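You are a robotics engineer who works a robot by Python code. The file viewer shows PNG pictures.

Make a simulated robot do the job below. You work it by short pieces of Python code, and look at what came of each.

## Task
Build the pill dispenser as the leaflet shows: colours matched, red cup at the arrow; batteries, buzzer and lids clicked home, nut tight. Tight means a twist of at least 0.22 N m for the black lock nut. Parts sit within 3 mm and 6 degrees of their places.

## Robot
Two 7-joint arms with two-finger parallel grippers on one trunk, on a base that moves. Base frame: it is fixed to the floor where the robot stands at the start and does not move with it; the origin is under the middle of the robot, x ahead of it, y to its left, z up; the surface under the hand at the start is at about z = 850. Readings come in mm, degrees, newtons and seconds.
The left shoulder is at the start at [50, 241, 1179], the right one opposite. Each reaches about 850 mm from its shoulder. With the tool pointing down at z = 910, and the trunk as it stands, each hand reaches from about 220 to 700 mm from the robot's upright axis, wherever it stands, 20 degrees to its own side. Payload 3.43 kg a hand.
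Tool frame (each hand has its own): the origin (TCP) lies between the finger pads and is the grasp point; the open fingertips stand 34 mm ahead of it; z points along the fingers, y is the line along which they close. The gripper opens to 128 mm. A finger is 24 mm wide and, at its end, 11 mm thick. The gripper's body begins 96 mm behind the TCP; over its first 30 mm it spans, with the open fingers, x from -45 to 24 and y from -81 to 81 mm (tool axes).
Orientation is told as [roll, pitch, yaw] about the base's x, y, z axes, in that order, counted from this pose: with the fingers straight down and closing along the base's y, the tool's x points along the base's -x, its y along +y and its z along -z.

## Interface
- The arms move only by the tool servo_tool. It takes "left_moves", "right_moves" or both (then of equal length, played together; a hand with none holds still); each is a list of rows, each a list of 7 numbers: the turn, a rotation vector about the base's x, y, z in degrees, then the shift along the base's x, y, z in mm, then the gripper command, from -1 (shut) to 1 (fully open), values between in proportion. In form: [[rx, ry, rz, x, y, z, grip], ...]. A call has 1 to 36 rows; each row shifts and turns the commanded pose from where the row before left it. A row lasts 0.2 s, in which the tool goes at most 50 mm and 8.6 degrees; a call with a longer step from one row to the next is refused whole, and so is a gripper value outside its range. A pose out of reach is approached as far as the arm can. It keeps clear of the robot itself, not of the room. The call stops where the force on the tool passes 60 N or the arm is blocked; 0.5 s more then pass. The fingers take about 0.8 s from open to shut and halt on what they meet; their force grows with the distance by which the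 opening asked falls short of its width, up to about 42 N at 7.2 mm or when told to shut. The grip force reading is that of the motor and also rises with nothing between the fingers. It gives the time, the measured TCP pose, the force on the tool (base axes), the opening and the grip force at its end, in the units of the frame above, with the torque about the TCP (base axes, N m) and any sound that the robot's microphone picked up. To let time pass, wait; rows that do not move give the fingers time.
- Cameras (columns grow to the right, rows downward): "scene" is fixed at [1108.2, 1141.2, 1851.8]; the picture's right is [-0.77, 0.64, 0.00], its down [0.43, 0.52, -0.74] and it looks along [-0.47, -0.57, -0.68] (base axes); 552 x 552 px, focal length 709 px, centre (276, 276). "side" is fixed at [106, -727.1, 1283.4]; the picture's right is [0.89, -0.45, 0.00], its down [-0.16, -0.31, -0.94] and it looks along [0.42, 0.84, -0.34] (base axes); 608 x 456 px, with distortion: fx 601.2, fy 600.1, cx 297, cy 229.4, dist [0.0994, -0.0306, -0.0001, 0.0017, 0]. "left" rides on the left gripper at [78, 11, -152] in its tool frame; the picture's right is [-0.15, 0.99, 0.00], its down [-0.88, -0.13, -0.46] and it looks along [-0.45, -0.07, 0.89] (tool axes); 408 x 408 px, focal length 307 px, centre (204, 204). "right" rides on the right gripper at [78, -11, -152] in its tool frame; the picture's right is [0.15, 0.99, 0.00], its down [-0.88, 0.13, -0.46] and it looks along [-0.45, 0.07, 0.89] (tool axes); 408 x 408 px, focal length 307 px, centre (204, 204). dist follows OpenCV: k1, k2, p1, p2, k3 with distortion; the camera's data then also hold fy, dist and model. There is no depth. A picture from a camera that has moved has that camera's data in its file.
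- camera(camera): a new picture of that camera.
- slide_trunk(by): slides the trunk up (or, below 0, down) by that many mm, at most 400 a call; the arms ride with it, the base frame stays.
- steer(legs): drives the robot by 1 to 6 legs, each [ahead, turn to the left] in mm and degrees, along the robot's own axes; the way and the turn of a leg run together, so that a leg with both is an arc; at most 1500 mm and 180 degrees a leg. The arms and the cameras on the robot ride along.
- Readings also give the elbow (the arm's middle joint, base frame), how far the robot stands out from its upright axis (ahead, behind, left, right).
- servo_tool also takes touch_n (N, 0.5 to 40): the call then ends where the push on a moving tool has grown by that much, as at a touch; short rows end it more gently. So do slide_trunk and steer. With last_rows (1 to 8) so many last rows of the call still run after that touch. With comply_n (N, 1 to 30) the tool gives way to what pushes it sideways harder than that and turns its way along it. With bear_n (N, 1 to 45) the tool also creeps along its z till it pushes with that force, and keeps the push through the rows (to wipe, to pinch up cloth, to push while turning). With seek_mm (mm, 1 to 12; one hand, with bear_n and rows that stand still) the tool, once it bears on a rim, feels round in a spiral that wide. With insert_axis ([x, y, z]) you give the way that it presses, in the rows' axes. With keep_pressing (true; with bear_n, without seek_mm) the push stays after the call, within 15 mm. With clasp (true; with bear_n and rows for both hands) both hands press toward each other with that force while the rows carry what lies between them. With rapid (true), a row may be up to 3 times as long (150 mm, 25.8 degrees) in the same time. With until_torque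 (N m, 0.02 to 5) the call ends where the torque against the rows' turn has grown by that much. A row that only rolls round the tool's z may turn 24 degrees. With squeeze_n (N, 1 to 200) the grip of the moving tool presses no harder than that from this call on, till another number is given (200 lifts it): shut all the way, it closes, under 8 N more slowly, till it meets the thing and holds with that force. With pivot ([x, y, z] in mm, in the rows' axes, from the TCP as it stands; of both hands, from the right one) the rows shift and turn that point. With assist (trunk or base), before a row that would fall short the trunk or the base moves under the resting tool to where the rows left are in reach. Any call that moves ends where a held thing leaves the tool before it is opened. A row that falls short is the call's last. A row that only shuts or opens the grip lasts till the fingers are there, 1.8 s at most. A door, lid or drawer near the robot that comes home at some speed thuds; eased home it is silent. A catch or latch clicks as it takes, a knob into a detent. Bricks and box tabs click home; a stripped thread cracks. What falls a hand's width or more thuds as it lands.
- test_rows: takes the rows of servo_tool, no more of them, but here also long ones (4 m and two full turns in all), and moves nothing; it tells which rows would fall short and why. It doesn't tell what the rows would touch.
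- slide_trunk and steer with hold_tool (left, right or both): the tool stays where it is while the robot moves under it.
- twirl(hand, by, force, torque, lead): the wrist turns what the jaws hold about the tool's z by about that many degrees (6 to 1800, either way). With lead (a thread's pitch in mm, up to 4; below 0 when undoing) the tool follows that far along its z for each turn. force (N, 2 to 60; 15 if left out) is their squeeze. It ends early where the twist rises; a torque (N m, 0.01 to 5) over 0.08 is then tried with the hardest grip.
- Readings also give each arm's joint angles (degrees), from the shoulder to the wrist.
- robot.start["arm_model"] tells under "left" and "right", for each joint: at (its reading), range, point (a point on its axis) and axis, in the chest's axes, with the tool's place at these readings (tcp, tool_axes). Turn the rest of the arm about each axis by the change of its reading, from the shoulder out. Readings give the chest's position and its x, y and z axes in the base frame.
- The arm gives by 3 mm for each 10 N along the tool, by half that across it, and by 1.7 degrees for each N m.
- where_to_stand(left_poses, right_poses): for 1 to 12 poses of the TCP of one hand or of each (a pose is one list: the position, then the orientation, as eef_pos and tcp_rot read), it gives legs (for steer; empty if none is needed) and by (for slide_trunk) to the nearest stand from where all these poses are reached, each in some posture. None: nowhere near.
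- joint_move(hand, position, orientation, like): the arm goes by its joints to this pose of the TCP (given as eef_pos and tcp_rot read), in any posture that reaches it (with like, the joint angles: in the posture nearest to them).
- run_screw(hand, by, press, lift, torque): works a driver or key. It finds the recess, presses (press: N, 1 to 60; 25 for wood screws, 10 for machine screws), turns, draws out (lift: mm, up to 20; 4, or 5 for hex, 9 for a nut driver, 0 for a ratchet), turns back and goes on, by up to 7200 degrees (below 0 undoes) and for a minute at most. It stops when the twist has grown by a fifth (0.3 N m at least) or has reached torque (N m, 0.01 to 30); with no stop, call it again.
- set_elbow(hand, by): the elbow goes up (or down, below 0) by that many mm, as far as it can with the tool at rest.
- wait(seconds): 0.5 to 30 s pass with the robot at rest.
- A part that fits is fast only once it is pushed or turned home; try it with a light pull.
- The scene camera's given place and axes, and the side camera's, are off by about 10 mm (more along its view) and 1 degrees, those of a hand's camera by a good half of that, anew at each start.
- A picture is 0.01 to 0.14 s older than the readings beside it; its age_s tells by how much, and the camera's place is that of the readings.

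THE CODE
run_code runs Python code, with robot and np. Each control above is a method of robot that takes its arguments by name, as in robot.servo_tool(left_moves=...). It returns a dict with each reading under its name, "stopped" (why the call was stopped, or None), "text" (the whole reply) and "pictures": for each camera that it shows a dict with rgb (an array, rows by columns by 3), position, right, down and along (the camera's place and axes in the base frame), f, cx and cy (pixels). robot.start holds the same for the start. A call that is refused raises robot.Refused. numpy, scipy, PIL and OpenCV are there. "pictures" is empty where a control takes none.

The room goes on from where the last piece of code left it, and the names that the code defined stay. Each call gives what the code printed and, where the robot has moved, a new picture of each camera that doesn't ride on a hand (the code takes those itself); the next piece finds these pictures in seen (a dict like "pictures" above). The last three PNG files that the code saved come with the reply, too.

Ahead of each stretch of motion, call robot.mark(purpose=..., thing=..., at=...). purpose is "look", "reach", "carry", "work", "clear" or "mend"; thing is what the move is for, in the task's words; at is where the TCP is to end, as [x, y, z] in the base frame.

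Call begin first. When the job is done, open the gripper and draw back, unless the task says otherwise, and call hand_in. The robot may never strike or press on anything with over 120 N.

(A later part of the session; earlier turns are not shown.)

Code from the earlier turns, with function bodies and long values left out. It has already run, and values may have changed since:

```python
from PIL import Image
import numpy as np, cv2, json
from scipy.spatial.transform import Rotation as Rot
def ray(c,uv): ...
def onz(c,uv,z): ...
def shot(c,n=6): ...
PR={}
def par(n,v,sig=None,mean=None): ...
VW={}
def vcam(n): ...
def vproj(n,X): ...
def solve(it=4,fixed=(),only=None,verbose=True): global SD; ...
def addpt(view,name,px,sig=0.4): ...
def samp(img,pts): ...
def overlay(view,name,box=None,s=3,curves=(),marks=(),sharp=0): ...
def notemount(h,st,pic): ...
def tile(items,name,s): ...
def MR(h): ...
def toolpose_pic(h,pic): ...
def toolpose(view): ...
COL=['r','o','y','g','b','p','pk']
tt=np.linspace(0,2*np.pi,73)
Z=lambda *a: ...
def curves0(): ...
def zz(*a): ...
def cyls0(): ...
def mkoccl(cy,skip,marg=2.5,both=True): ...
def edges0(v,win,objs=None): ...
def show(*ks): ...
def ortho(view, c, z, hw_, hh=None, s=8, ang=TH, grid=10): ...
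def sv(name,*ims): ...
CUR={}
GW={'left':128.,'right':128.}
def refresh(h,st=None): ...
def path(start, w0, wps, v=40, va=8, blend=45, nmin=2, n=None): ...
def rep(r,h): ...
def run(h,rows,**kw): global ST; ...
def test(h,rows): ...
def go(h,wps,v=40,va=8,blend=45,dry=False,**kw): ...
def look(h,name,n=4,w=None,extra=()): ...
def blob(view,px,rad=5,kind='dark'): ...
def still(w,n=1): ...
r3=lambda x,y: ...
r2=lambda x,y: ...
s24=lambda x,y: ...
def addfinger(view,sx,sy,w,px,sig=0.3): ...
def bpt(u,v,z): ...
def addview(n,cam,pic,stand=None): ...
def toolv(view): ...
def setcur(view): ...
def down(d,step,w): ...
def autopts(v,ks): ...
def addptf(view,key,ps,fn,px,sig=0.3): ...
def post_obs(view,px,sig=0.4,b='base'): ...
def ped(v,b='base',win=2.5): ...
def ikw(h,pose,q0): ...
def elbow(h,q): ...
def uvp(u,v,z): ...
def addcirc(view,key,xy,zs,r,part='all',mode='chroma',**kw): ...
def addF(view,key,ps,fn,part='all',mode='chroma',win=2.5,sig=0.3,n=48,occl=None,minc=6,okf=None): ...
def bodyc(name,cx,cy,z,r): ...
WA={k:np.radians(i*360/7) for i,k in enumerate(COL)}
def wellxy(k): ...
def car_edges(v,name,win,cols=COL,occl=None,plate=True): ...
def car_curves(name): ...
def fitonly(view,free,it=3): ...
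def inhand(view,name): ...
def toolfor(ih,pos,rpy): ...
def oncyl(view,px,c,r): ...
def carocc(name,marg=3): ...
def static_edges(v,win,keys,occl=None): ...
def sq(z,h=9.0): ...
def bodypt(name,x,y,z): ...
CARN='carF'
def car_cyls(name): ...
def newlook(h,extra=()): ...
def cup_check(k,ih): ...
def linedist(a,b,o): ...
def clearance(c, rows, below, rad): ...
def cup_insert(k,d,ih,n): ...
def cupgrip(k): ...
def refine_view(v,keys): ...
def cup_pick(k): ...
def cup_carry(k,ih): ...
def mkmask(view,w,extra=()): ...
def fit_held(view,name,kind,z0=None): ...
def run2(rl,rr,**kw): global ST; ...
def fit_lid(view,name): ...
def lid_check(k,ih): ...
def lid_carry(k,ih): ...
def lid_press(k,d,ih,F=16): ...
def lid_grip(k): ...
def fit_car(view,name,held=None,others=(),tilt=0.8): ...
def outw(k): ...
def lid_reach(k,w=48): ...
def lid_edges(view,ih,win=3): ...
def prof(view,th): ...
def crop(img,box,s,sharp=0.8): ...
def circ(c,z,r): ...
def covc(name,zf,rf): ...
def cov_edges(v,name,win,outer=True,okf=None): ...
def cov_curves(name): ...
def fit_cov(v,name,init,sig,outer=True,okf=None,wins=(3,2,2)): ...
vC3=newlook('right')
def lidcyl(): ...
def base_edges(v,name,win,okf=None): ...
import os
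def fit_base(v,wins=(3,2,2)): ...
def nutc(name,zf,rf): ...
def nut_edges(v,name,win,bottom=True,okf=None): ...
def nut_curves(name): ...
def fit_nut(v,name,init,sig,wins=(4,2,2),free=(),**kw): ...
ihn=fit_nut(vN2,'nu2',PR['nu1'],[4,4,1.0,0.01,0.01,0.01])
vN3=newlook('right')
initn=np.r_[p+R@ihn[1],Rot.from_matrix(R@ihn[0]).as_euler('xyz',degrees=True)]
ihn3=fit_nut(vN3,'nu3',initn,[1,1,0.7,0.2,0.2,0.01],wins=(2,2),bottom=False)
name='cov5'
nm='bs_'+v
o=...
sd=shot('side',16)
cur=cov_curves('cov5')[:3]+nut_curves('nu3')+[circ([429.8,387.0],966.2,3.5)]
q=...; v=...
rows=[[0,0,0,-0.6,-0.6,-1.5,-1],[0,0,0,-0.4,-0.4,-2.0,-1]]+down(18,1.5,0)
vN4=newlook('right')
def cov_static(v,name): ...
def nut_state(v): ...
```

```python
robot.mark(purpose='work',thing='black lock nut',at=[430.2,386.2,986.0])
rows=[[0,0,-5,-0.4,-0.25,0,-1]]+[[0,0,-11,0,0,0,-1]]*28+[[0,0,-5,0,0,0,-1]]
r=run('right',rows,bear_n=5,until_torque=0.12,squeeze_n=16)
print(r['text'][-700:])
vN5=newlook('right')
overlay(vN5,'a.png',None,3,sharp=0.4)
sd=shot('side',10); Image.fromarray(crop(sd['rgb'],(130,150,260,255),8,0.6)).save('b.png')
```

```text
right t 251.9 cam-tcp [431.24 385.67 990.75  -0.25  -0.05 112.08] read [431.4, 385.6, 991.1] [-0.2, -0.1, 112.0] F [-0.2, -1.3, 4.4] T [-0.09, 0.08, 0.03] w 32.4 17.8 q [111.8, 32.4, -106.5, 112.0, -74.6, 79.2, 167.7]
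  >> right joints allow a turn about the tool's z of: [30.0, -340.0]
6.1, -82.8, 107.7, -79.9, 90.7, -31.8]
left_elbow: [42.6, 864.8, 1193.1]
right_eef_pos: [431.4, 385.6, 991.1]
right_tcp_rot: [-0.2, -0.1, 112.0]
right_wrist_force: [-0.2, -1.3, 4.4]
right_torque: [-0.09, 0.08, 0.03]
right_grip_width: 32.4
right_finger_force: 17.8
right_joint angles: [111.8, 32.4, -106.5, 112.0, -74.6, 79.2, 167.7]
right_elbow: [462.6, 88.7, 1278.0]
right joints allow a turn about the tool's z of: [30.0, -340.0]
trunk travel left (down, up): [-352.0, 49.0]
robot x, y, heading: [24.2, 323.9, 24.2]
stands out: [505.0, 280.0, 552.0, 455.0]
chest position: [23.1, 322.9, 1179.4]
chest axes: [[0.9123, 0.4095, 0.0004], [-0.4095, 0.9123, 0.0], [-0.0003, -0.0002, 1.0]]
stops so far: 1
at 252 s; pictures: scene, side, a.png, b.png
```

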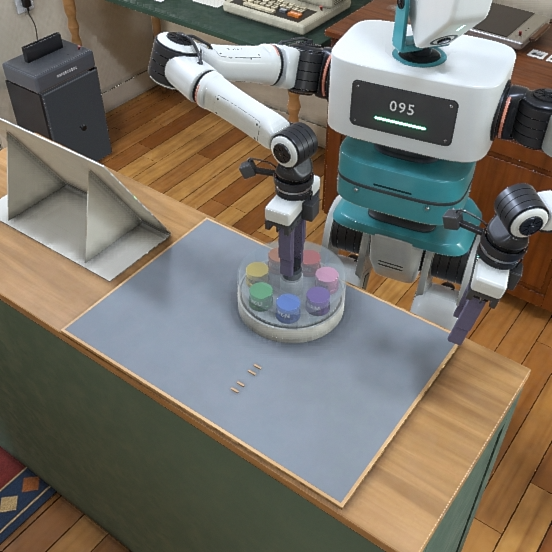

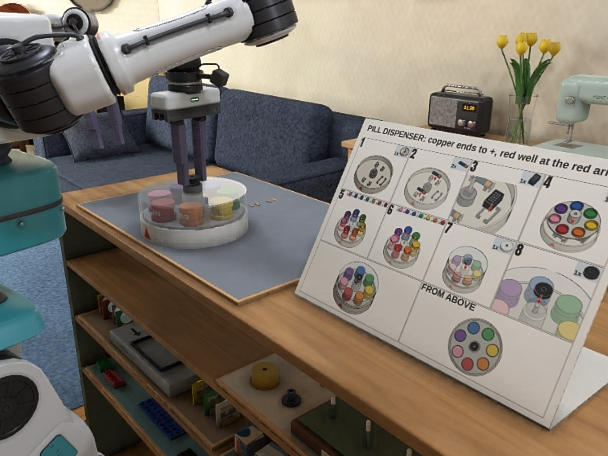

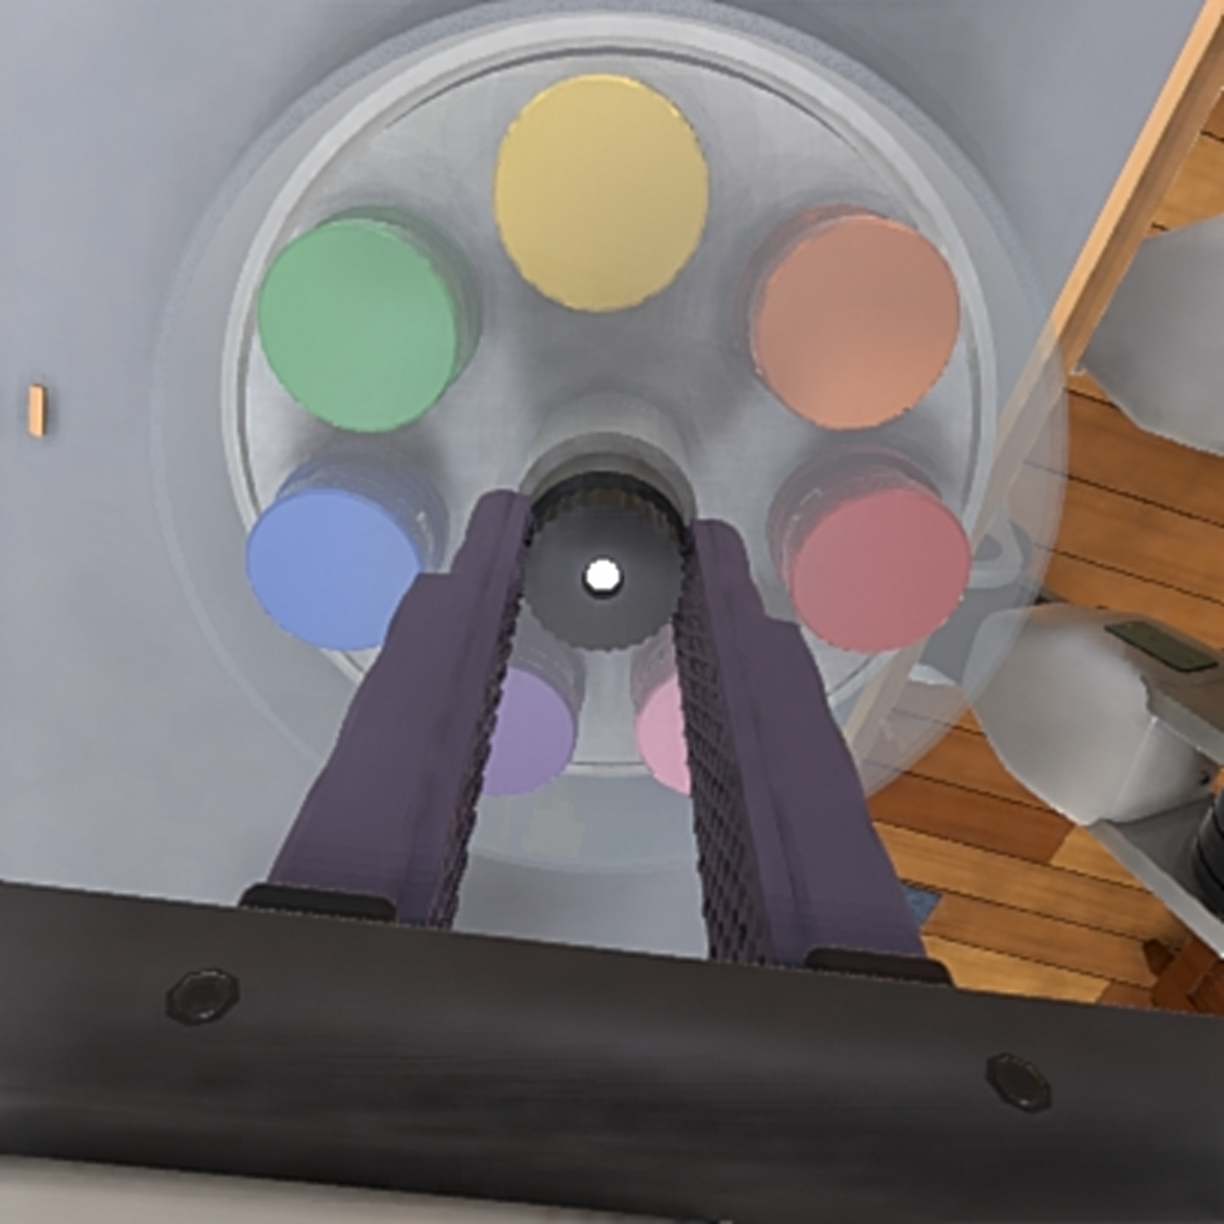

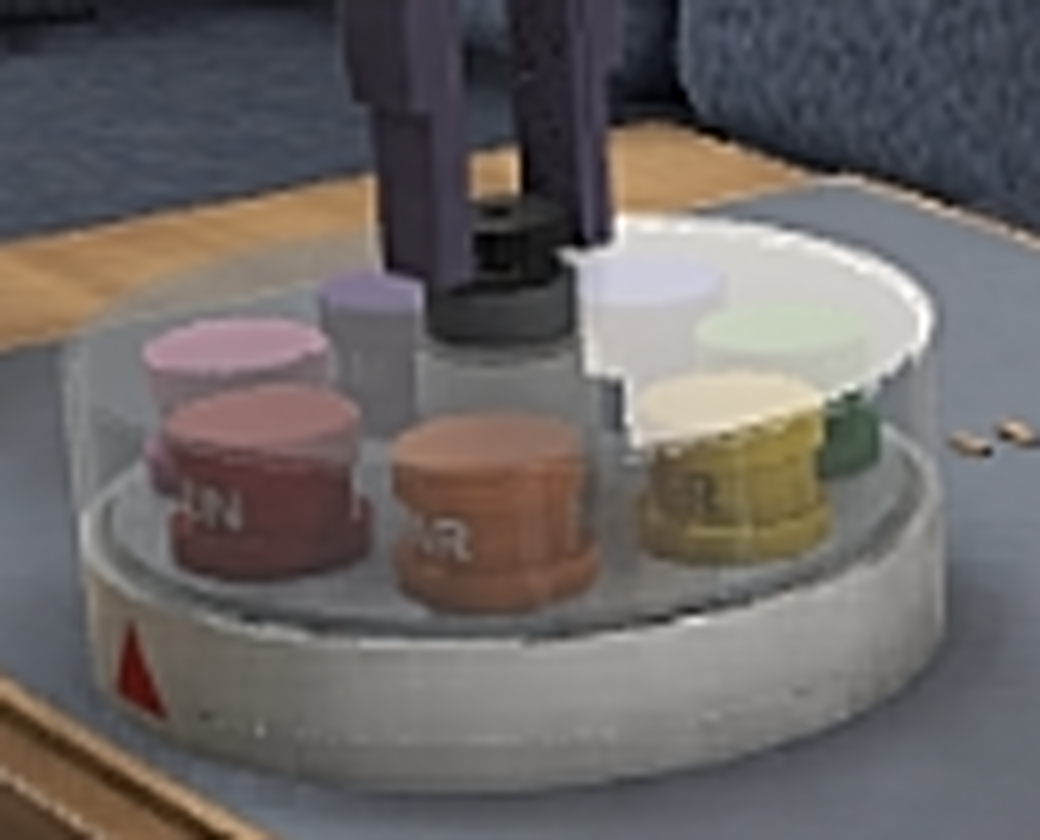

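```python
ims=[]
for v in (vN4,vN5):
    R,p=toolv(v); 
    name='cs_'+v; par(name,[*p[:2],952.3,0,0,0],[3,3,2.5,0.1,0.1,0.01])
    for win in (3,2,2):
        ps=[name,'cv']; o=[]
        o.append(addF(v,name+'bt',ps,covc(name,lambda c:0,lambda c:c[0]),'near','dark',win=min(win,2),n=72,minc=8,okf=lambda px,X:px[:,1]<px[:,1].min()+8))
        o.append(addF(v,name+'bb',ps,covc(name,lambda c:-c[1],lambda c:c[0]),'near','dark',win=min(win,2),n=72,minc=4,okf=lambda px,X:px[:,1]<px[:,1].min()+8))
        o.append(addF(v,name+'ot',ps,covc(name,lambda c:-c[1],lambda c:c[3]),'all','bright',win=win,n=144,minc=2,sig=0.4))
        solve(3,fixed={n for n in PR if n!=name},only=lambda k:k[0]==v and isinstance(k[1],str) and k[1].startswith(name),verbose=False)
    print(v,o,PR[name],'tcp over boss',p-PR[name][:3], 'stud',blob(v,(201,191),7,'bright'))
    overlay(v,'t.png',(165,140,240,225),8,cov_curves(name)[:2],sharp=0.5); ims.append(np.array(Image.open('t.png')))
os.remove('t.png'); sv('a.png',*ims)
sd5=shot('side',16); Image.fromarray(crop(np.clip((sd5['rgb']/255)**0.6*255,0,255),(172,158,214,200),18,0.6)).save('b.png')
```

```text
Rx67 [np.int64(18), np.int64(18), np.int64(92)] [431.86 384.99 953.55  -0.04   0.01   0.  ] tcp over boss [ 0.11 -0.11 39.17] stud [201.05 191.09]
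Rx68 [np.int64(17), np.int64(19), np.int64(103)] [431.31 385.99 952.77  -0.01   0.06   0.  ] tcp over boss [-0.07 -0.31 37.98] stud [201.   191.66]
at 252 s; pictures: a.png, b.png
```

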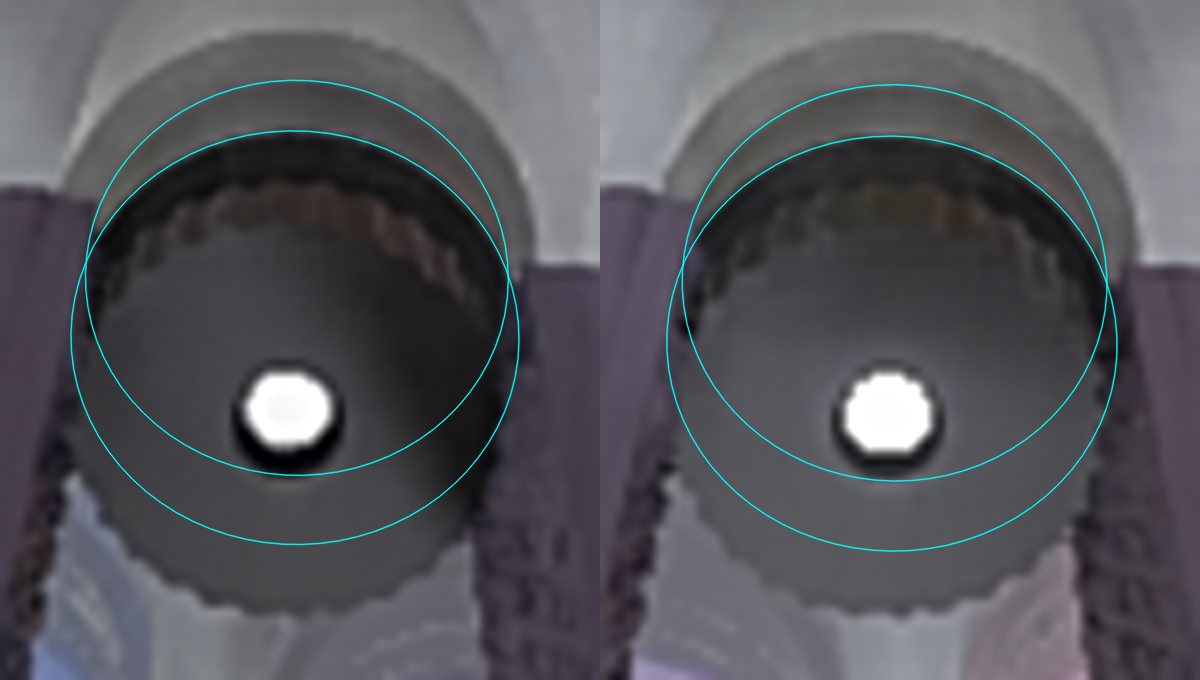

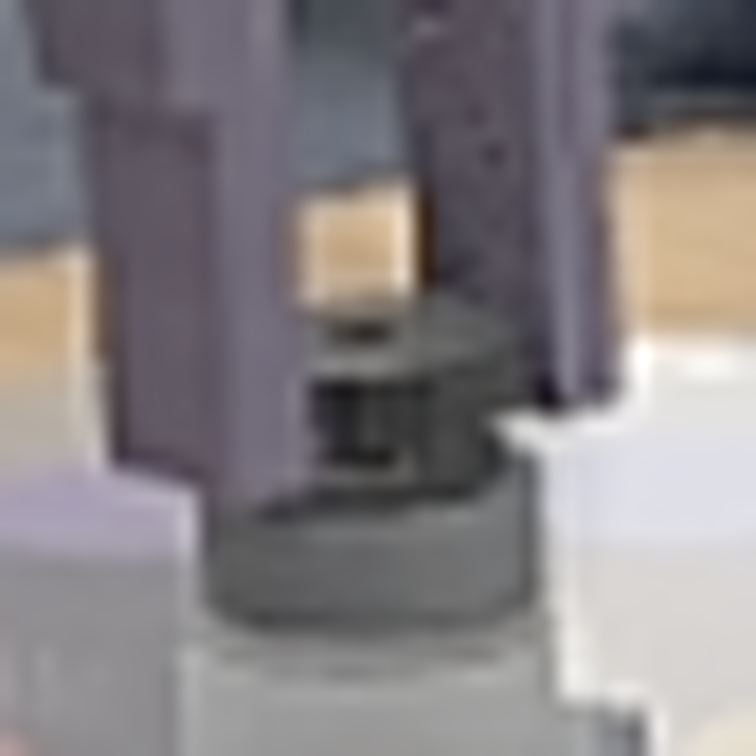

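```python
robot.mark(purpose='work',thing='black lock nut',at=[431.0,386.0,986.0])
gw=41/64-1
rows=[[0,0,0,0,0,2.5,-1],[0,0,0,0,0,0,gw]]+[[0,0,a,0,0,0,gw] for a in (12,22,22,22,22,22,22,22,16,6)]
r=run('right',rows)
r=robot.twirl(hand='right',by=1800,force=15,lead=1.25); ST=r
print(r['text'])
```

```text
right t 255.2 cam-tcp [432.2  386.1  991.39   0.11  -0.1  -59.99] read [431.5, 385.4, 991.4] [0.1, -0.2, -60.0] F [-0.3, -0.5, 0.2] T [0.0, 0.01, 0.02] w 41.1 0.0 q [101.7, 33.9, -94.6, 111.9, -80.5, 88.3, -18.2]
  >> right joints allow a turn about the tool's z of: [190.0, -150.0]
time_s: 329.3
left_eef_pos: [330.8, 709.0, 1008.5]
left_tcp_rot: [0.3, 9.7, 119.8]
left_wrist_force: [0.5, -0.1, 0.1]
left_mean force: [-0.05, -0.2, -0.2]
left_torque: [-0.01, -0.02, 0.03]
left_grip_width: 48.9
left_finger_force: 0.0
left_joint angles: [93.0, 56.1, -82.7, 107.7, -79.9, 90.7, -31.8]
left_elbow: [42.6, 864.8, 1193.1]
right_eef_pos: [430.2, 385.8, 989.4]
right_tcp_rot: [-0.3, 0.7, 41.0]
right_wrist_force: [-0.4, -0.5, -0.5]
right_mean force: [0.21, 0.08, 0.13]
right_torque: [-0.01, -0.03, -0.06]
right_grip_width: 49.3
right_finger_force: 0.0
right_joint angles: [84.8, 32.4, -75.6, 111.4, -89.4, 102.8, -118.3]
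right_elbow: [477.1, 99.7, 1161.8]
trunk travel left (down, up): [-352.0, 50.0]
robot x, y, heading: [24.2, 323.9, 24.2]
stands out: [505.0, 280.0, 552.0, 454.0]
chest position: [23.4, 323.1, 1179.0]
chest axes: [[0.9123, 0.4095, 0.0], [-0.4095, 0.9123, 0.0], [0.0, 0.0, 1.0]]
stops so far: 1
fingers rolled: 796.0
strokes: 9
stopped: it turns too hard, or the strokes slip, at about 0.58 N m
at 329 s; pictures: scene, side
```

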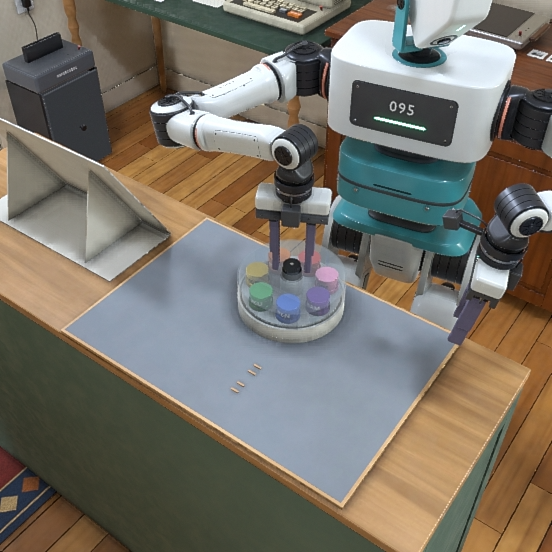

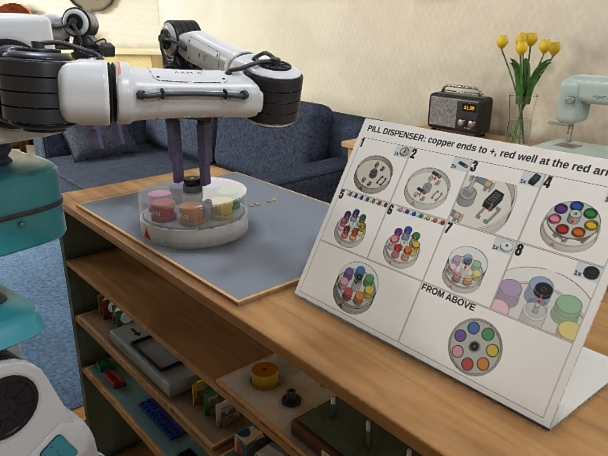

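```python
refresh('right',r); GW['right']=49.3; print(CUR['right'])
vN6=newlook('right')
v=vN6; R,p=toolv(v); name='cs_'+v; par(name,[*p[:2],952.3,0,0,0],[3,3,2.5,0.1,0.1,0.01])
for win in (4,3,2,2):
    ps=[name,'cv']; o=[]
    o.append(addF(v,name+'bt',ps,covc(name,lambda c:0,lambda c:c[0]),'near','dark',win=min(win,2),n=72,minc=8,okf=lambda px,X:px[:,1]<px[:,1].min()+8))
    o.append(addF(v,name+'ot',ps,covc(name,lambda c:-c[1],lambda c:c[3]),'all','bright',win=win,n=144,minc=2,sig=0.4))
    solve(3,fixed={n for n in PR if n!=name},only=lambda k:k[0]==v and isinstance(k[1],str) and k[1].startswith(name),verbose=False)
print(v,o,PR[name],'tcp over boss',p-PR[name][:3])
overlay(v,'a.png',None,3,sharp=0.4)
overlay(v,'b.png',(160,140,245,230),11,cov_curves(name)[:2],sharp=0.5)
sd6=shot('side',20); Image.fromarray(crop(np.clip((sd6['rgb']/255)**0.6*255,0,255),(166,162,220,204),20,0.6)).save('c.png')
```

```text
[429.92 384.78 989.31  -0.27   0.65  41.07]
Rx69 [np.int64(17), np.int64(91)] [429.95 384.99 953.36   0.01  -0.01   0.  ] tcp over boss [-0.03 -0.21 35.95]
at 329 s; pictures: a.png, b.png, c.png
```

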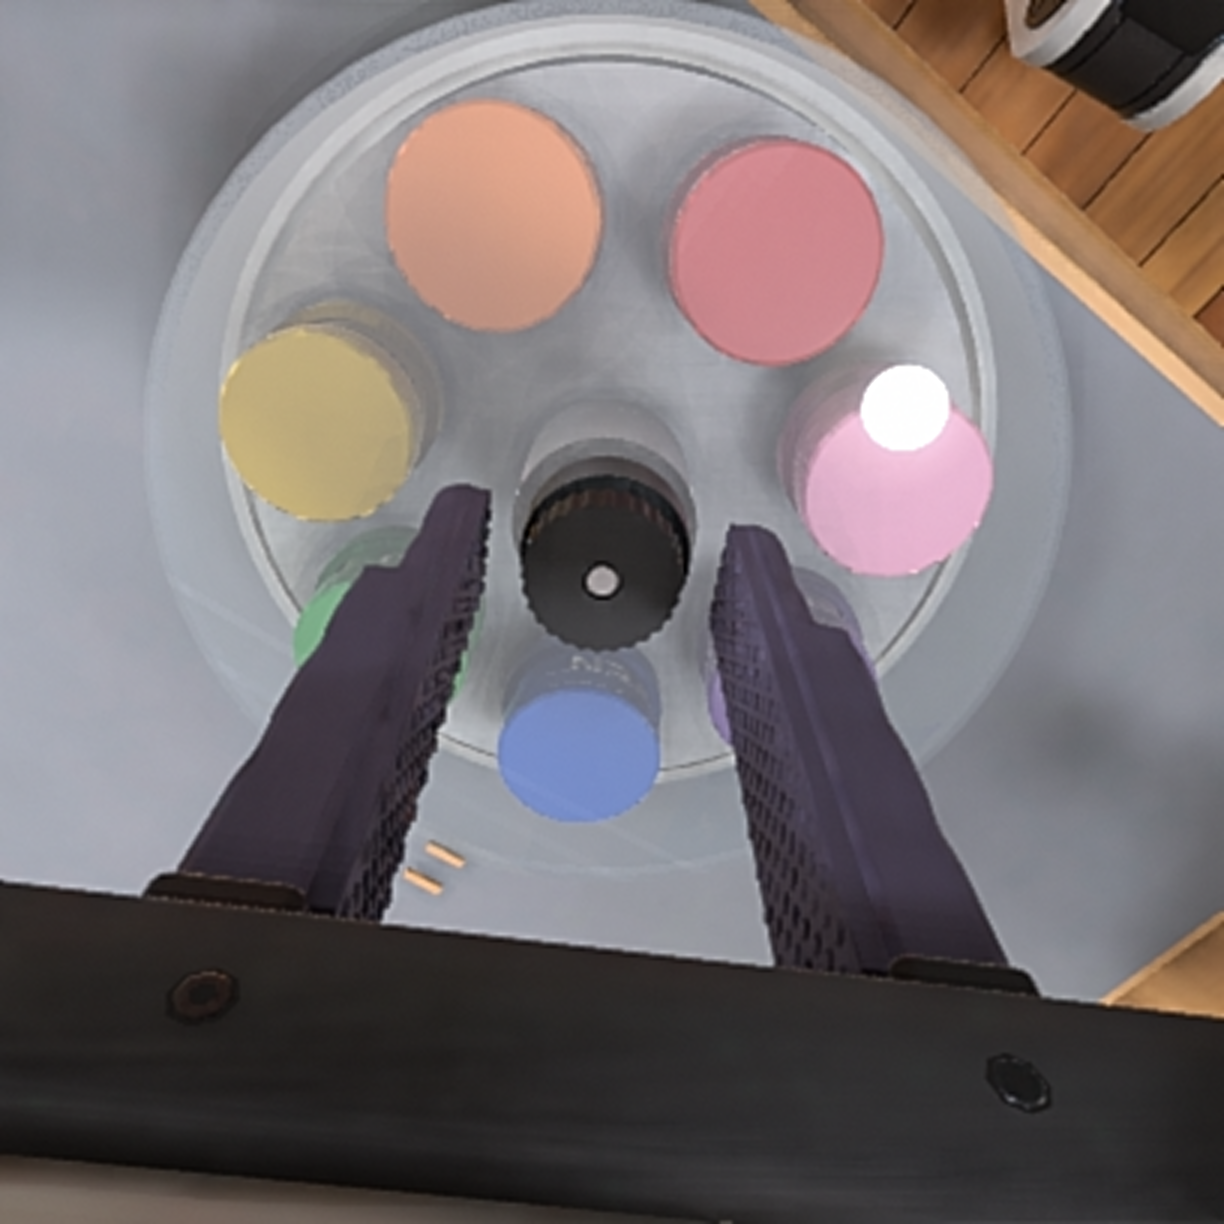

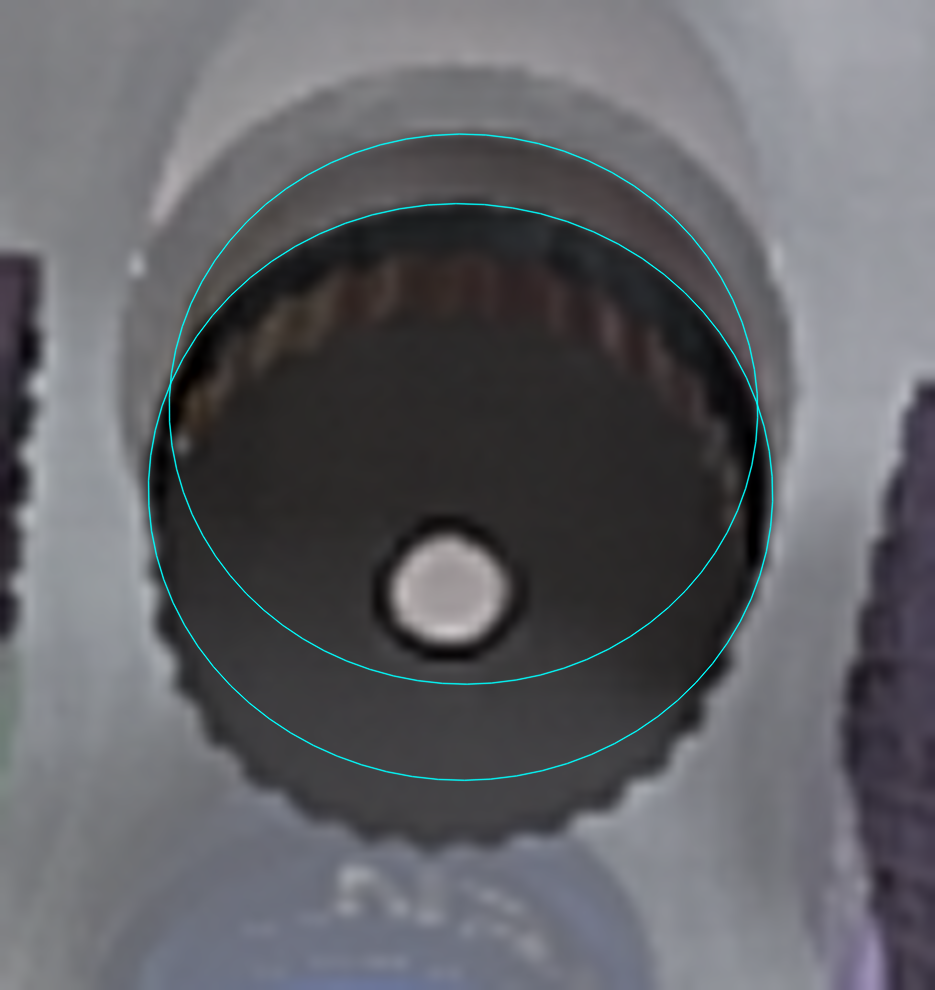

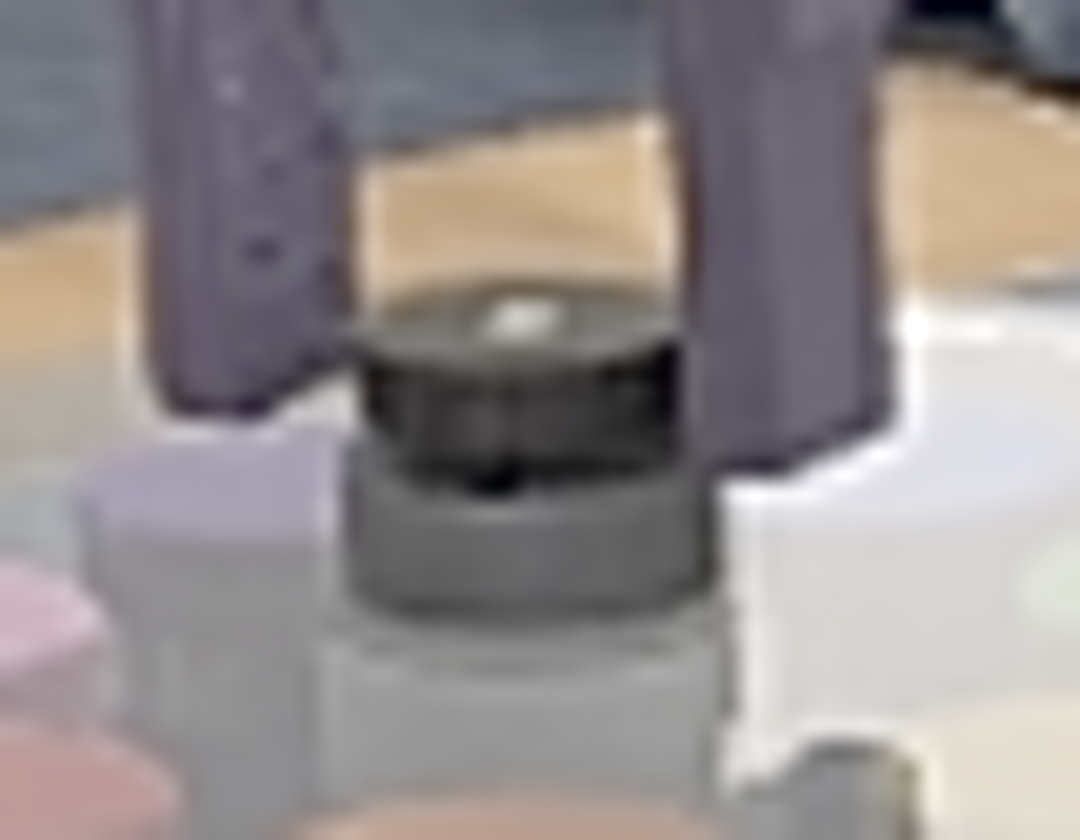

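```python
robot.mark(purpose='work',thing='black lock nut',at=[430.0,385.3,989.3])
rows=still(0)+[[0,0,-0.6,0,0,0,-1]]*22
r=run('right',rows,squeeze_n=15,until_torque=0.3)
print(r['stopped'], r['right_torque'], r['right_tcp_rot']); print(r['text'][-450:])
```

```text
right t 332.4 cam-tcp [429.81 385.82 988.94  -0.16   0.72  39.98] read [430.3, 385.9, 989.4] [-0.3, 0.7, 40.0] F [0.3, 0.1, 0.4] T [0.02, 0.01, 0.03] w 31.8 12.6 q [86.8, 32.9, -78.5, 111.4, -88.4, 100.5, -117.3]
  >> right joints allow a turn about the tool's z of: [290.0, -50.0] | stopped in row 4 (right hand): the torque grew by the amount asked; the commanded pose is now the measured one
stopped in row 4 (right hand): the torque grew by the amount asked; the commanded pose is now the measured one [0.02, 0.01, 0.03] [-0.3, 0.7, 40.0]
.7, 96.6, 1174.3]
right joints allow a turn about the tool's z of: [290.0, -50.0]
trunk travel left (down, up): [-354.0, 47.0]
robot x, y, heading: [24.2, 323.9, 24.2]
stands out: [505.0, 280.0, 552.0, 455.0]
chest position: [21.7, 323.4, 1183.4]
chest axes: [[0.9123, 0.4095, 0.0], [-0.4095, 0.9123, 0.0], [0.0, 0.0, 1.0]]
stops so far: 1
stopped in row 4 (right hand): the torque grew by the amount asked; the commanded pose is now the measured one
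at 332 s; pictures: scene, side
```

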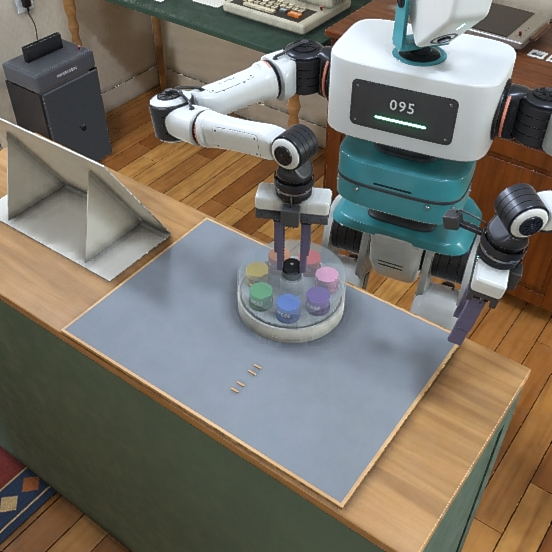

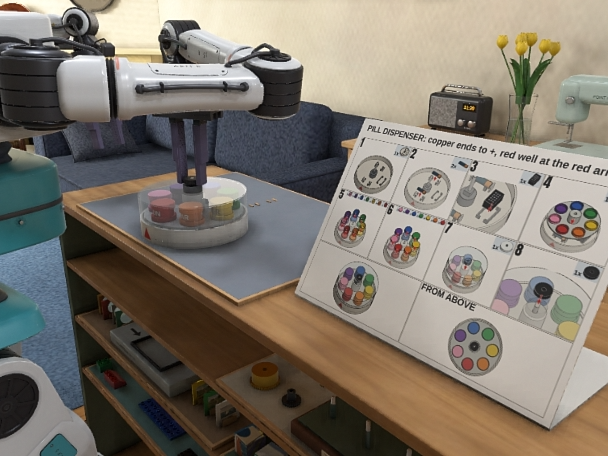

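```python
c=CUR['right'].copy(); pk=[400,215,1060]
robot.mark(purpose='clear',thing='black lock nut',at=[float(x) for x in pk])
rows=still(54)+path(c,54,[[c[0],c[1],1050,0,0,c[5],62],[*pk,0,0,5,80]],v=36,blend=[30])
t=test('right',rows); print(t); assert 'every row' in t
r=run('right',rows,squeeze_n=200)
vF=newlook('right'); overlay(vF,'a.png',None,3,sharp=0.4)
sdF=shot('side',20); scF=shot('scene',20); addview('sideF','side',sdF); addview('sceneF','scene',scF)
Image.fromarray(crop(sdF['rgb'],(125,160,265,260),9,0.6)).save('b.png')
Image.fromarray(crop(scF['rgb'],(225,228,360,352),9,0.6)).save('c.png')
```

```text
every row is in reach
right t 335.2 cam-tcp [ 400.55  214.09 1060.12   -0.01    0.15    4.86] read [398.8, 214.6, 1059.5] [0.1, -0.1, 4.9] F [-1.1, -0.8, -0.1] T [0.05, -0.04, 0.05] w 80.0 0.1 q [103.2, 67.1, -77.5, 134.2, -68.6, 103.6, -90.4]
  >> right joints allow a turn about the tool's z of: [260.0, -80.0]
at 335 s; pictures: scene, side, a.png, b.png, c.png
```

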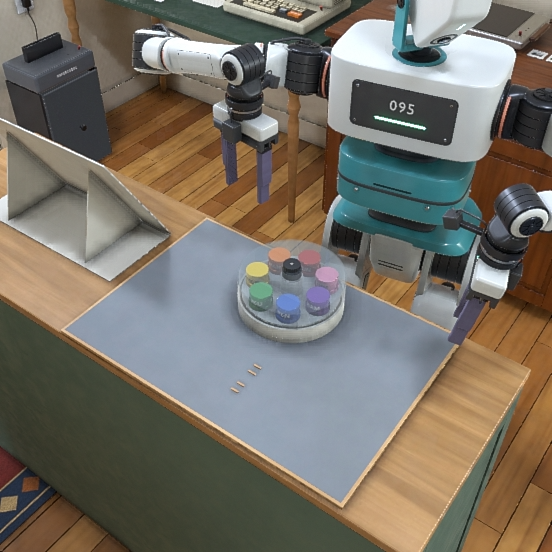

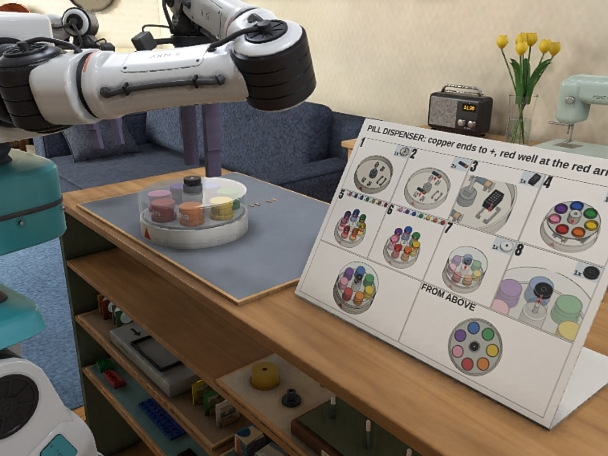

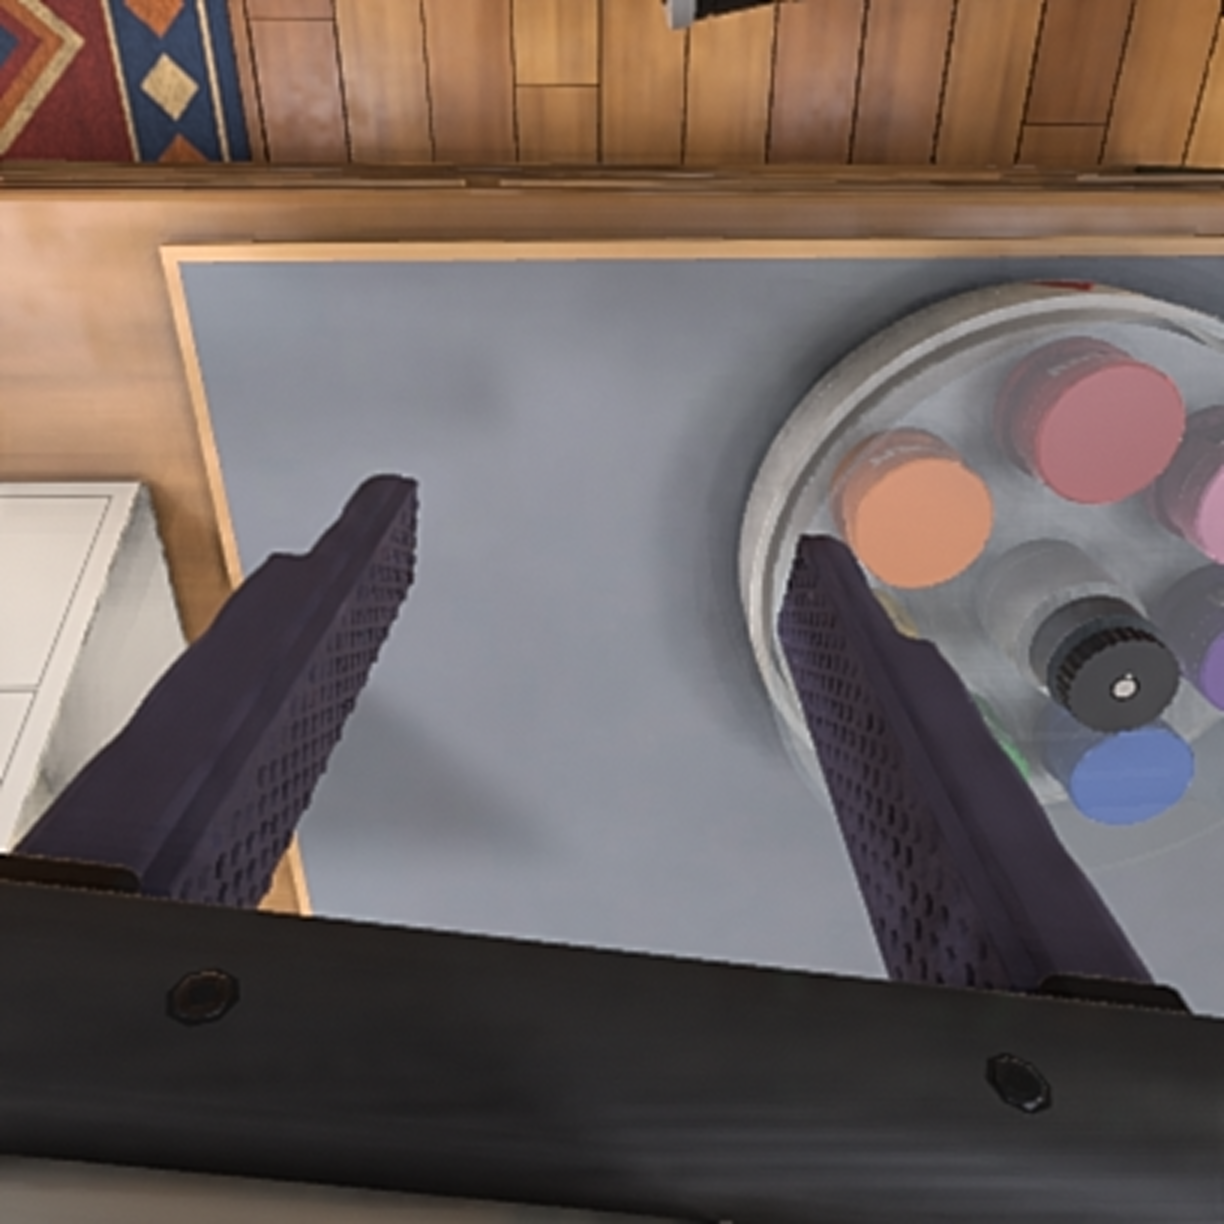

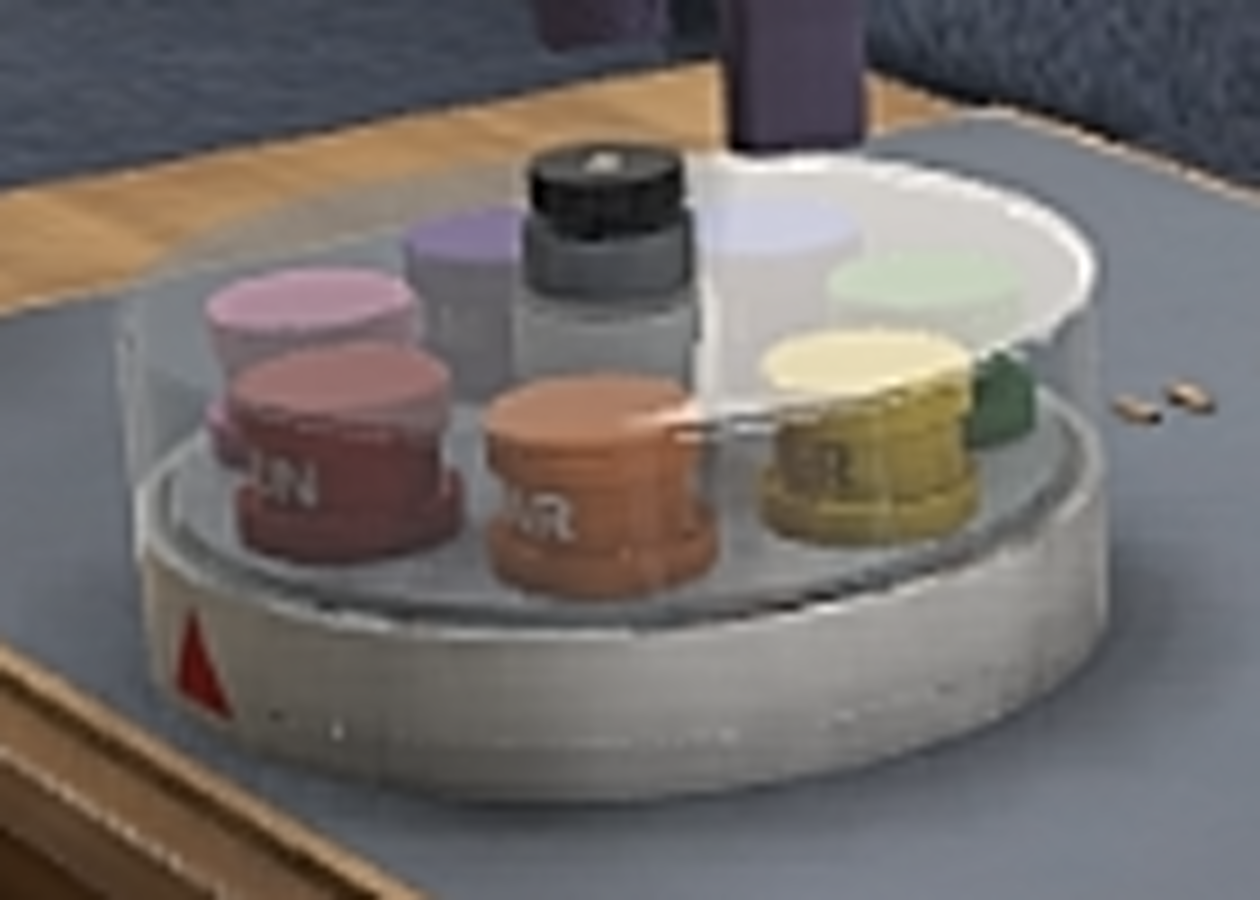

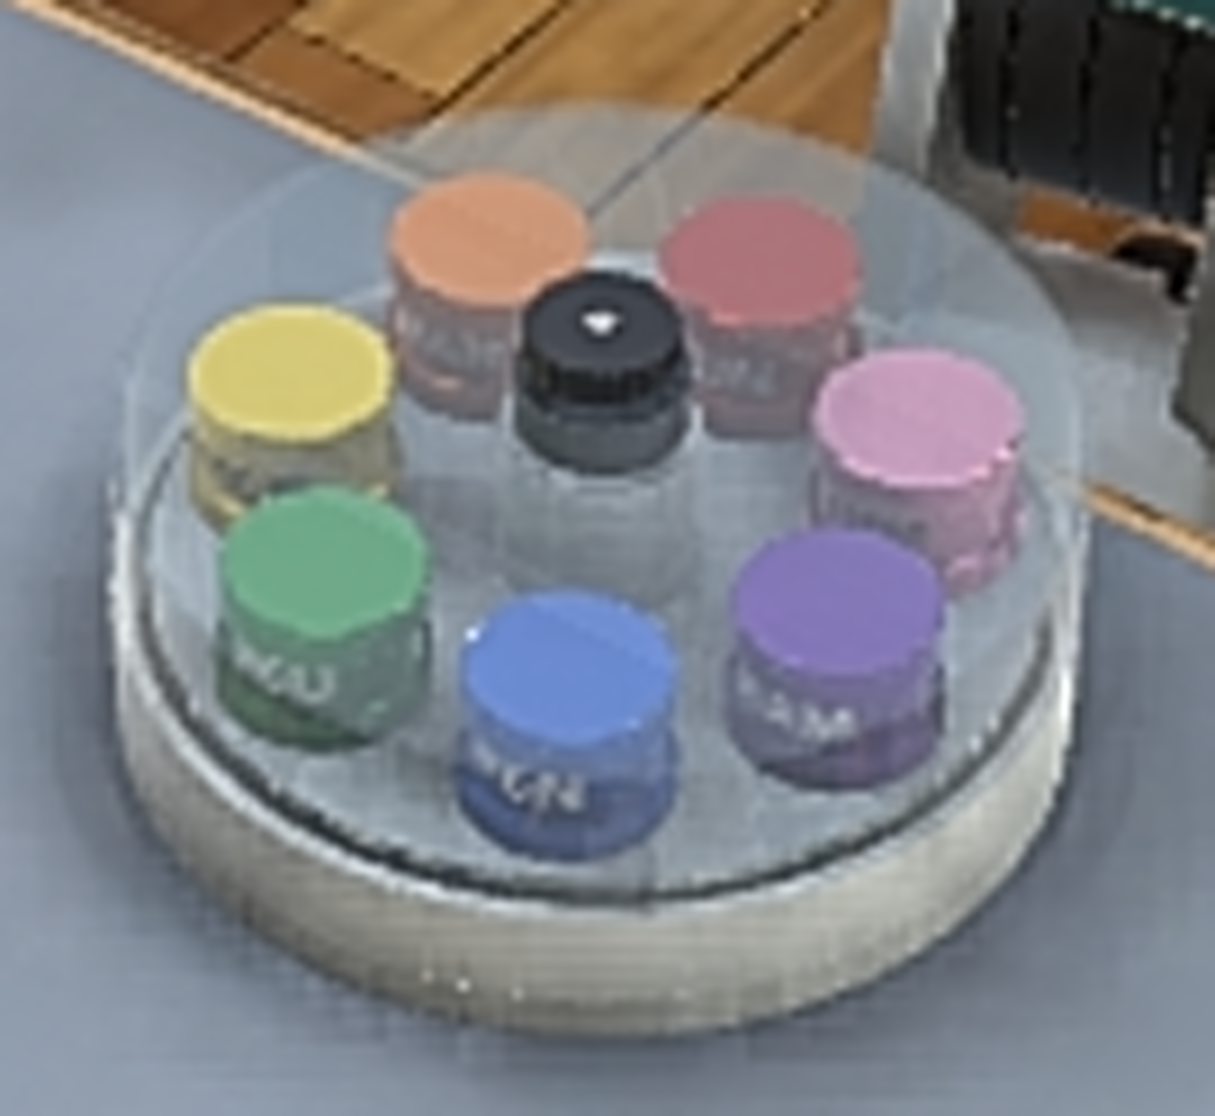

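```python
views=['sceneF',vN3,vN5,vN6,vC3,vF]
for k in COL:
    nm='fl_'+k; par(nm,[*bodypt(CARN,*wellxy(k),0)[:2],931.5,0,0,0],[3,3,3,0.01,0.01,0.01])
for win in (3,2,2):
    for k in COL:
        nm='fl_'+k
        for v in views: addF(v,nm+'t',[nm],bodyc(nm,0,0,0,22.4),'far',win=win,n=72,occl=mkoccl({'nut':(np.array([430.5,386.]),20,935,967)},[],1.5,False))
    solve(3,fixed={n for n in PR if not n.startswith(('fl_','v_'))},only=lambda k:isinstance(k[1],str) and k[1].startswith('fl_'),verbose=False)
Pl=np.array([PR['fl_'+k][:3] for k in COL]); cen=Pl[:,:2].mean(0)
for k,q in zip(COL,Pl): print(k,'r %.1f'%np.linalg.norm(q[:2]-cen),'angle %.1f'%(np.degrees(np.arctan2(*(q[:2]-cen)[::-1]))%360),'top z %.1f'%q[2])
print('centre',cen)
for v in ('side2','sideF'): print(v,'arrow px',blob(v,(146,235),7,'red'))
overlay('sceneF','a.png',(225,228,360,352),8,[bodyc('fl_'+k,0,0,0,22.4)(tt) for k in COL],sharp=0.5)
```

```text
r r 69.8 angle 197.5 top z 931.4
o r 70.7 angle 248.7 top z 931.4
y r 70.1 angle 301.1 top z 931.4
g r 69.4 angle 352.1 top z 931.4
b r 69.5 angle 43.3 top z 931.3
p r 69.9 angle 94.6 top z 931.3
pk r 69.6 angle 145.9 top z 931.7
centre [430.6  386.16]
side2 arrow px [147.03 234.66]
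sideF arrow px [147.05 234.66]
at 335 s; pictures: a.png
```

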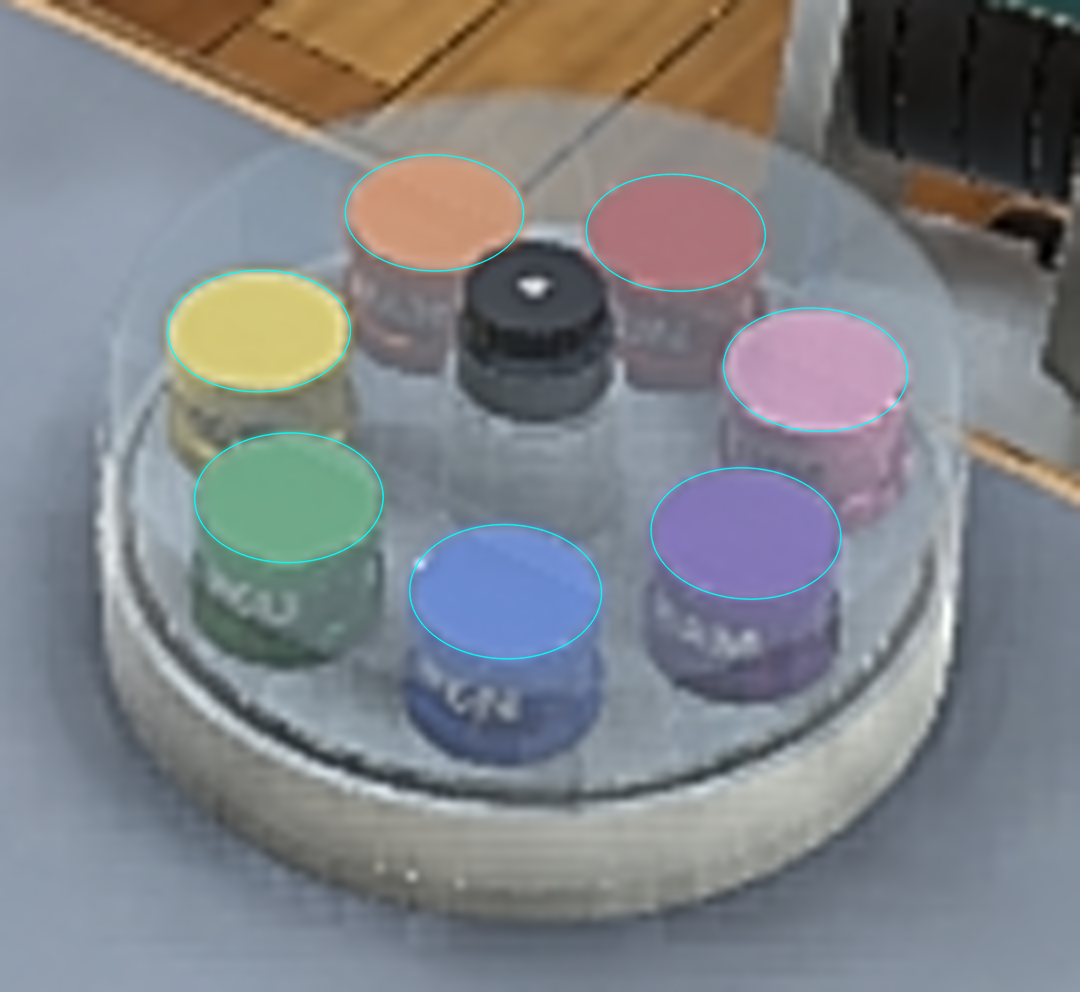

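```python
print(WA, {k:np.round(wellxy(k),1) for k in COL})
exp=np.array([np.degrees(WA[k]) for k in COL]); ang=np.degrees(np.arctan2(*(Pl[:,:2]-cen).T[::-1]))
print('carousel yaw from lids',((ang-exp)%360).round(1), np.mean((ang-exp)%360))
# arrow on the wall: intersect rays with the r=105.5 cylinder
def oncyl(v,px,r_=105.5):
    c=vcam(v); d_=ray(c,np.array(px,float))[0]; p=c['position']; q=p[:2]-cen
    a=d_[:2]@d_[:2]; b=2*q@d_[:2]; cc_=q@q-r_*r_; t=(-b-np.sqrt(b*b-4*a*cc_))/(2*a); X=p+t*d_
    return X.round(1),(np.degrees(np.arctan2(X[1]-cen[1],X[0]-cen[0]))%360).round(1)
print('side',oncyl('sideF',blob('sideF',(147,235),7,'red')))
q=blob(vF,(356,95),11,'red'); print('hand',q, onz(vcam(vF),q,876) if True else '')
A=VW['scene7']['pic']['rgb']; B=VW['sceneF']['pic']['rgb']
sv('a.png',crop(A,(232,240,352,345),6),crop(B,(232,240,352,345),6))
im=ortho(vF,cen,931.4,115,115,s=4,ang=13.7,grid=10); im2=ortho(vF,cen,878,115,115,s=4,ang=13.7,grid=10); sv('b.png',im,im2)
```

```text
{'r': np.float64(0.0), 'o': np.float64(0.8975979010256552), 'y': np.float64(1.7951958020513104), 'g': np.float64(2.6927937030769655), 'b': np.float64(3.5903916041026207), 'p': np.float64(4.487989505128277), 'pk': np.float64(5.385587406153931)} {'r': array([70.2,  0. ]), 'o': array([43.8, 54.9]), 'y': array([-15.6,  68.5]), 'g': array([-63.3,  30.5]), 'b': array([-63.3, -30.5]), 'p': array([-15.6, -68.5]), 'pk': array([ 43.8, -54.9])}
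carousel yaw from lids [197.5 197.3 198.3 197.8 197.6 197.5 197.4] 197.6192613875507
side (array([327.7, 363.1, 872.5]), np.float64(192.6))
hand [356.91  88.41] [[320.99 357.65 876.  ]]
at 335 s; pictures: a.png, b.png
```

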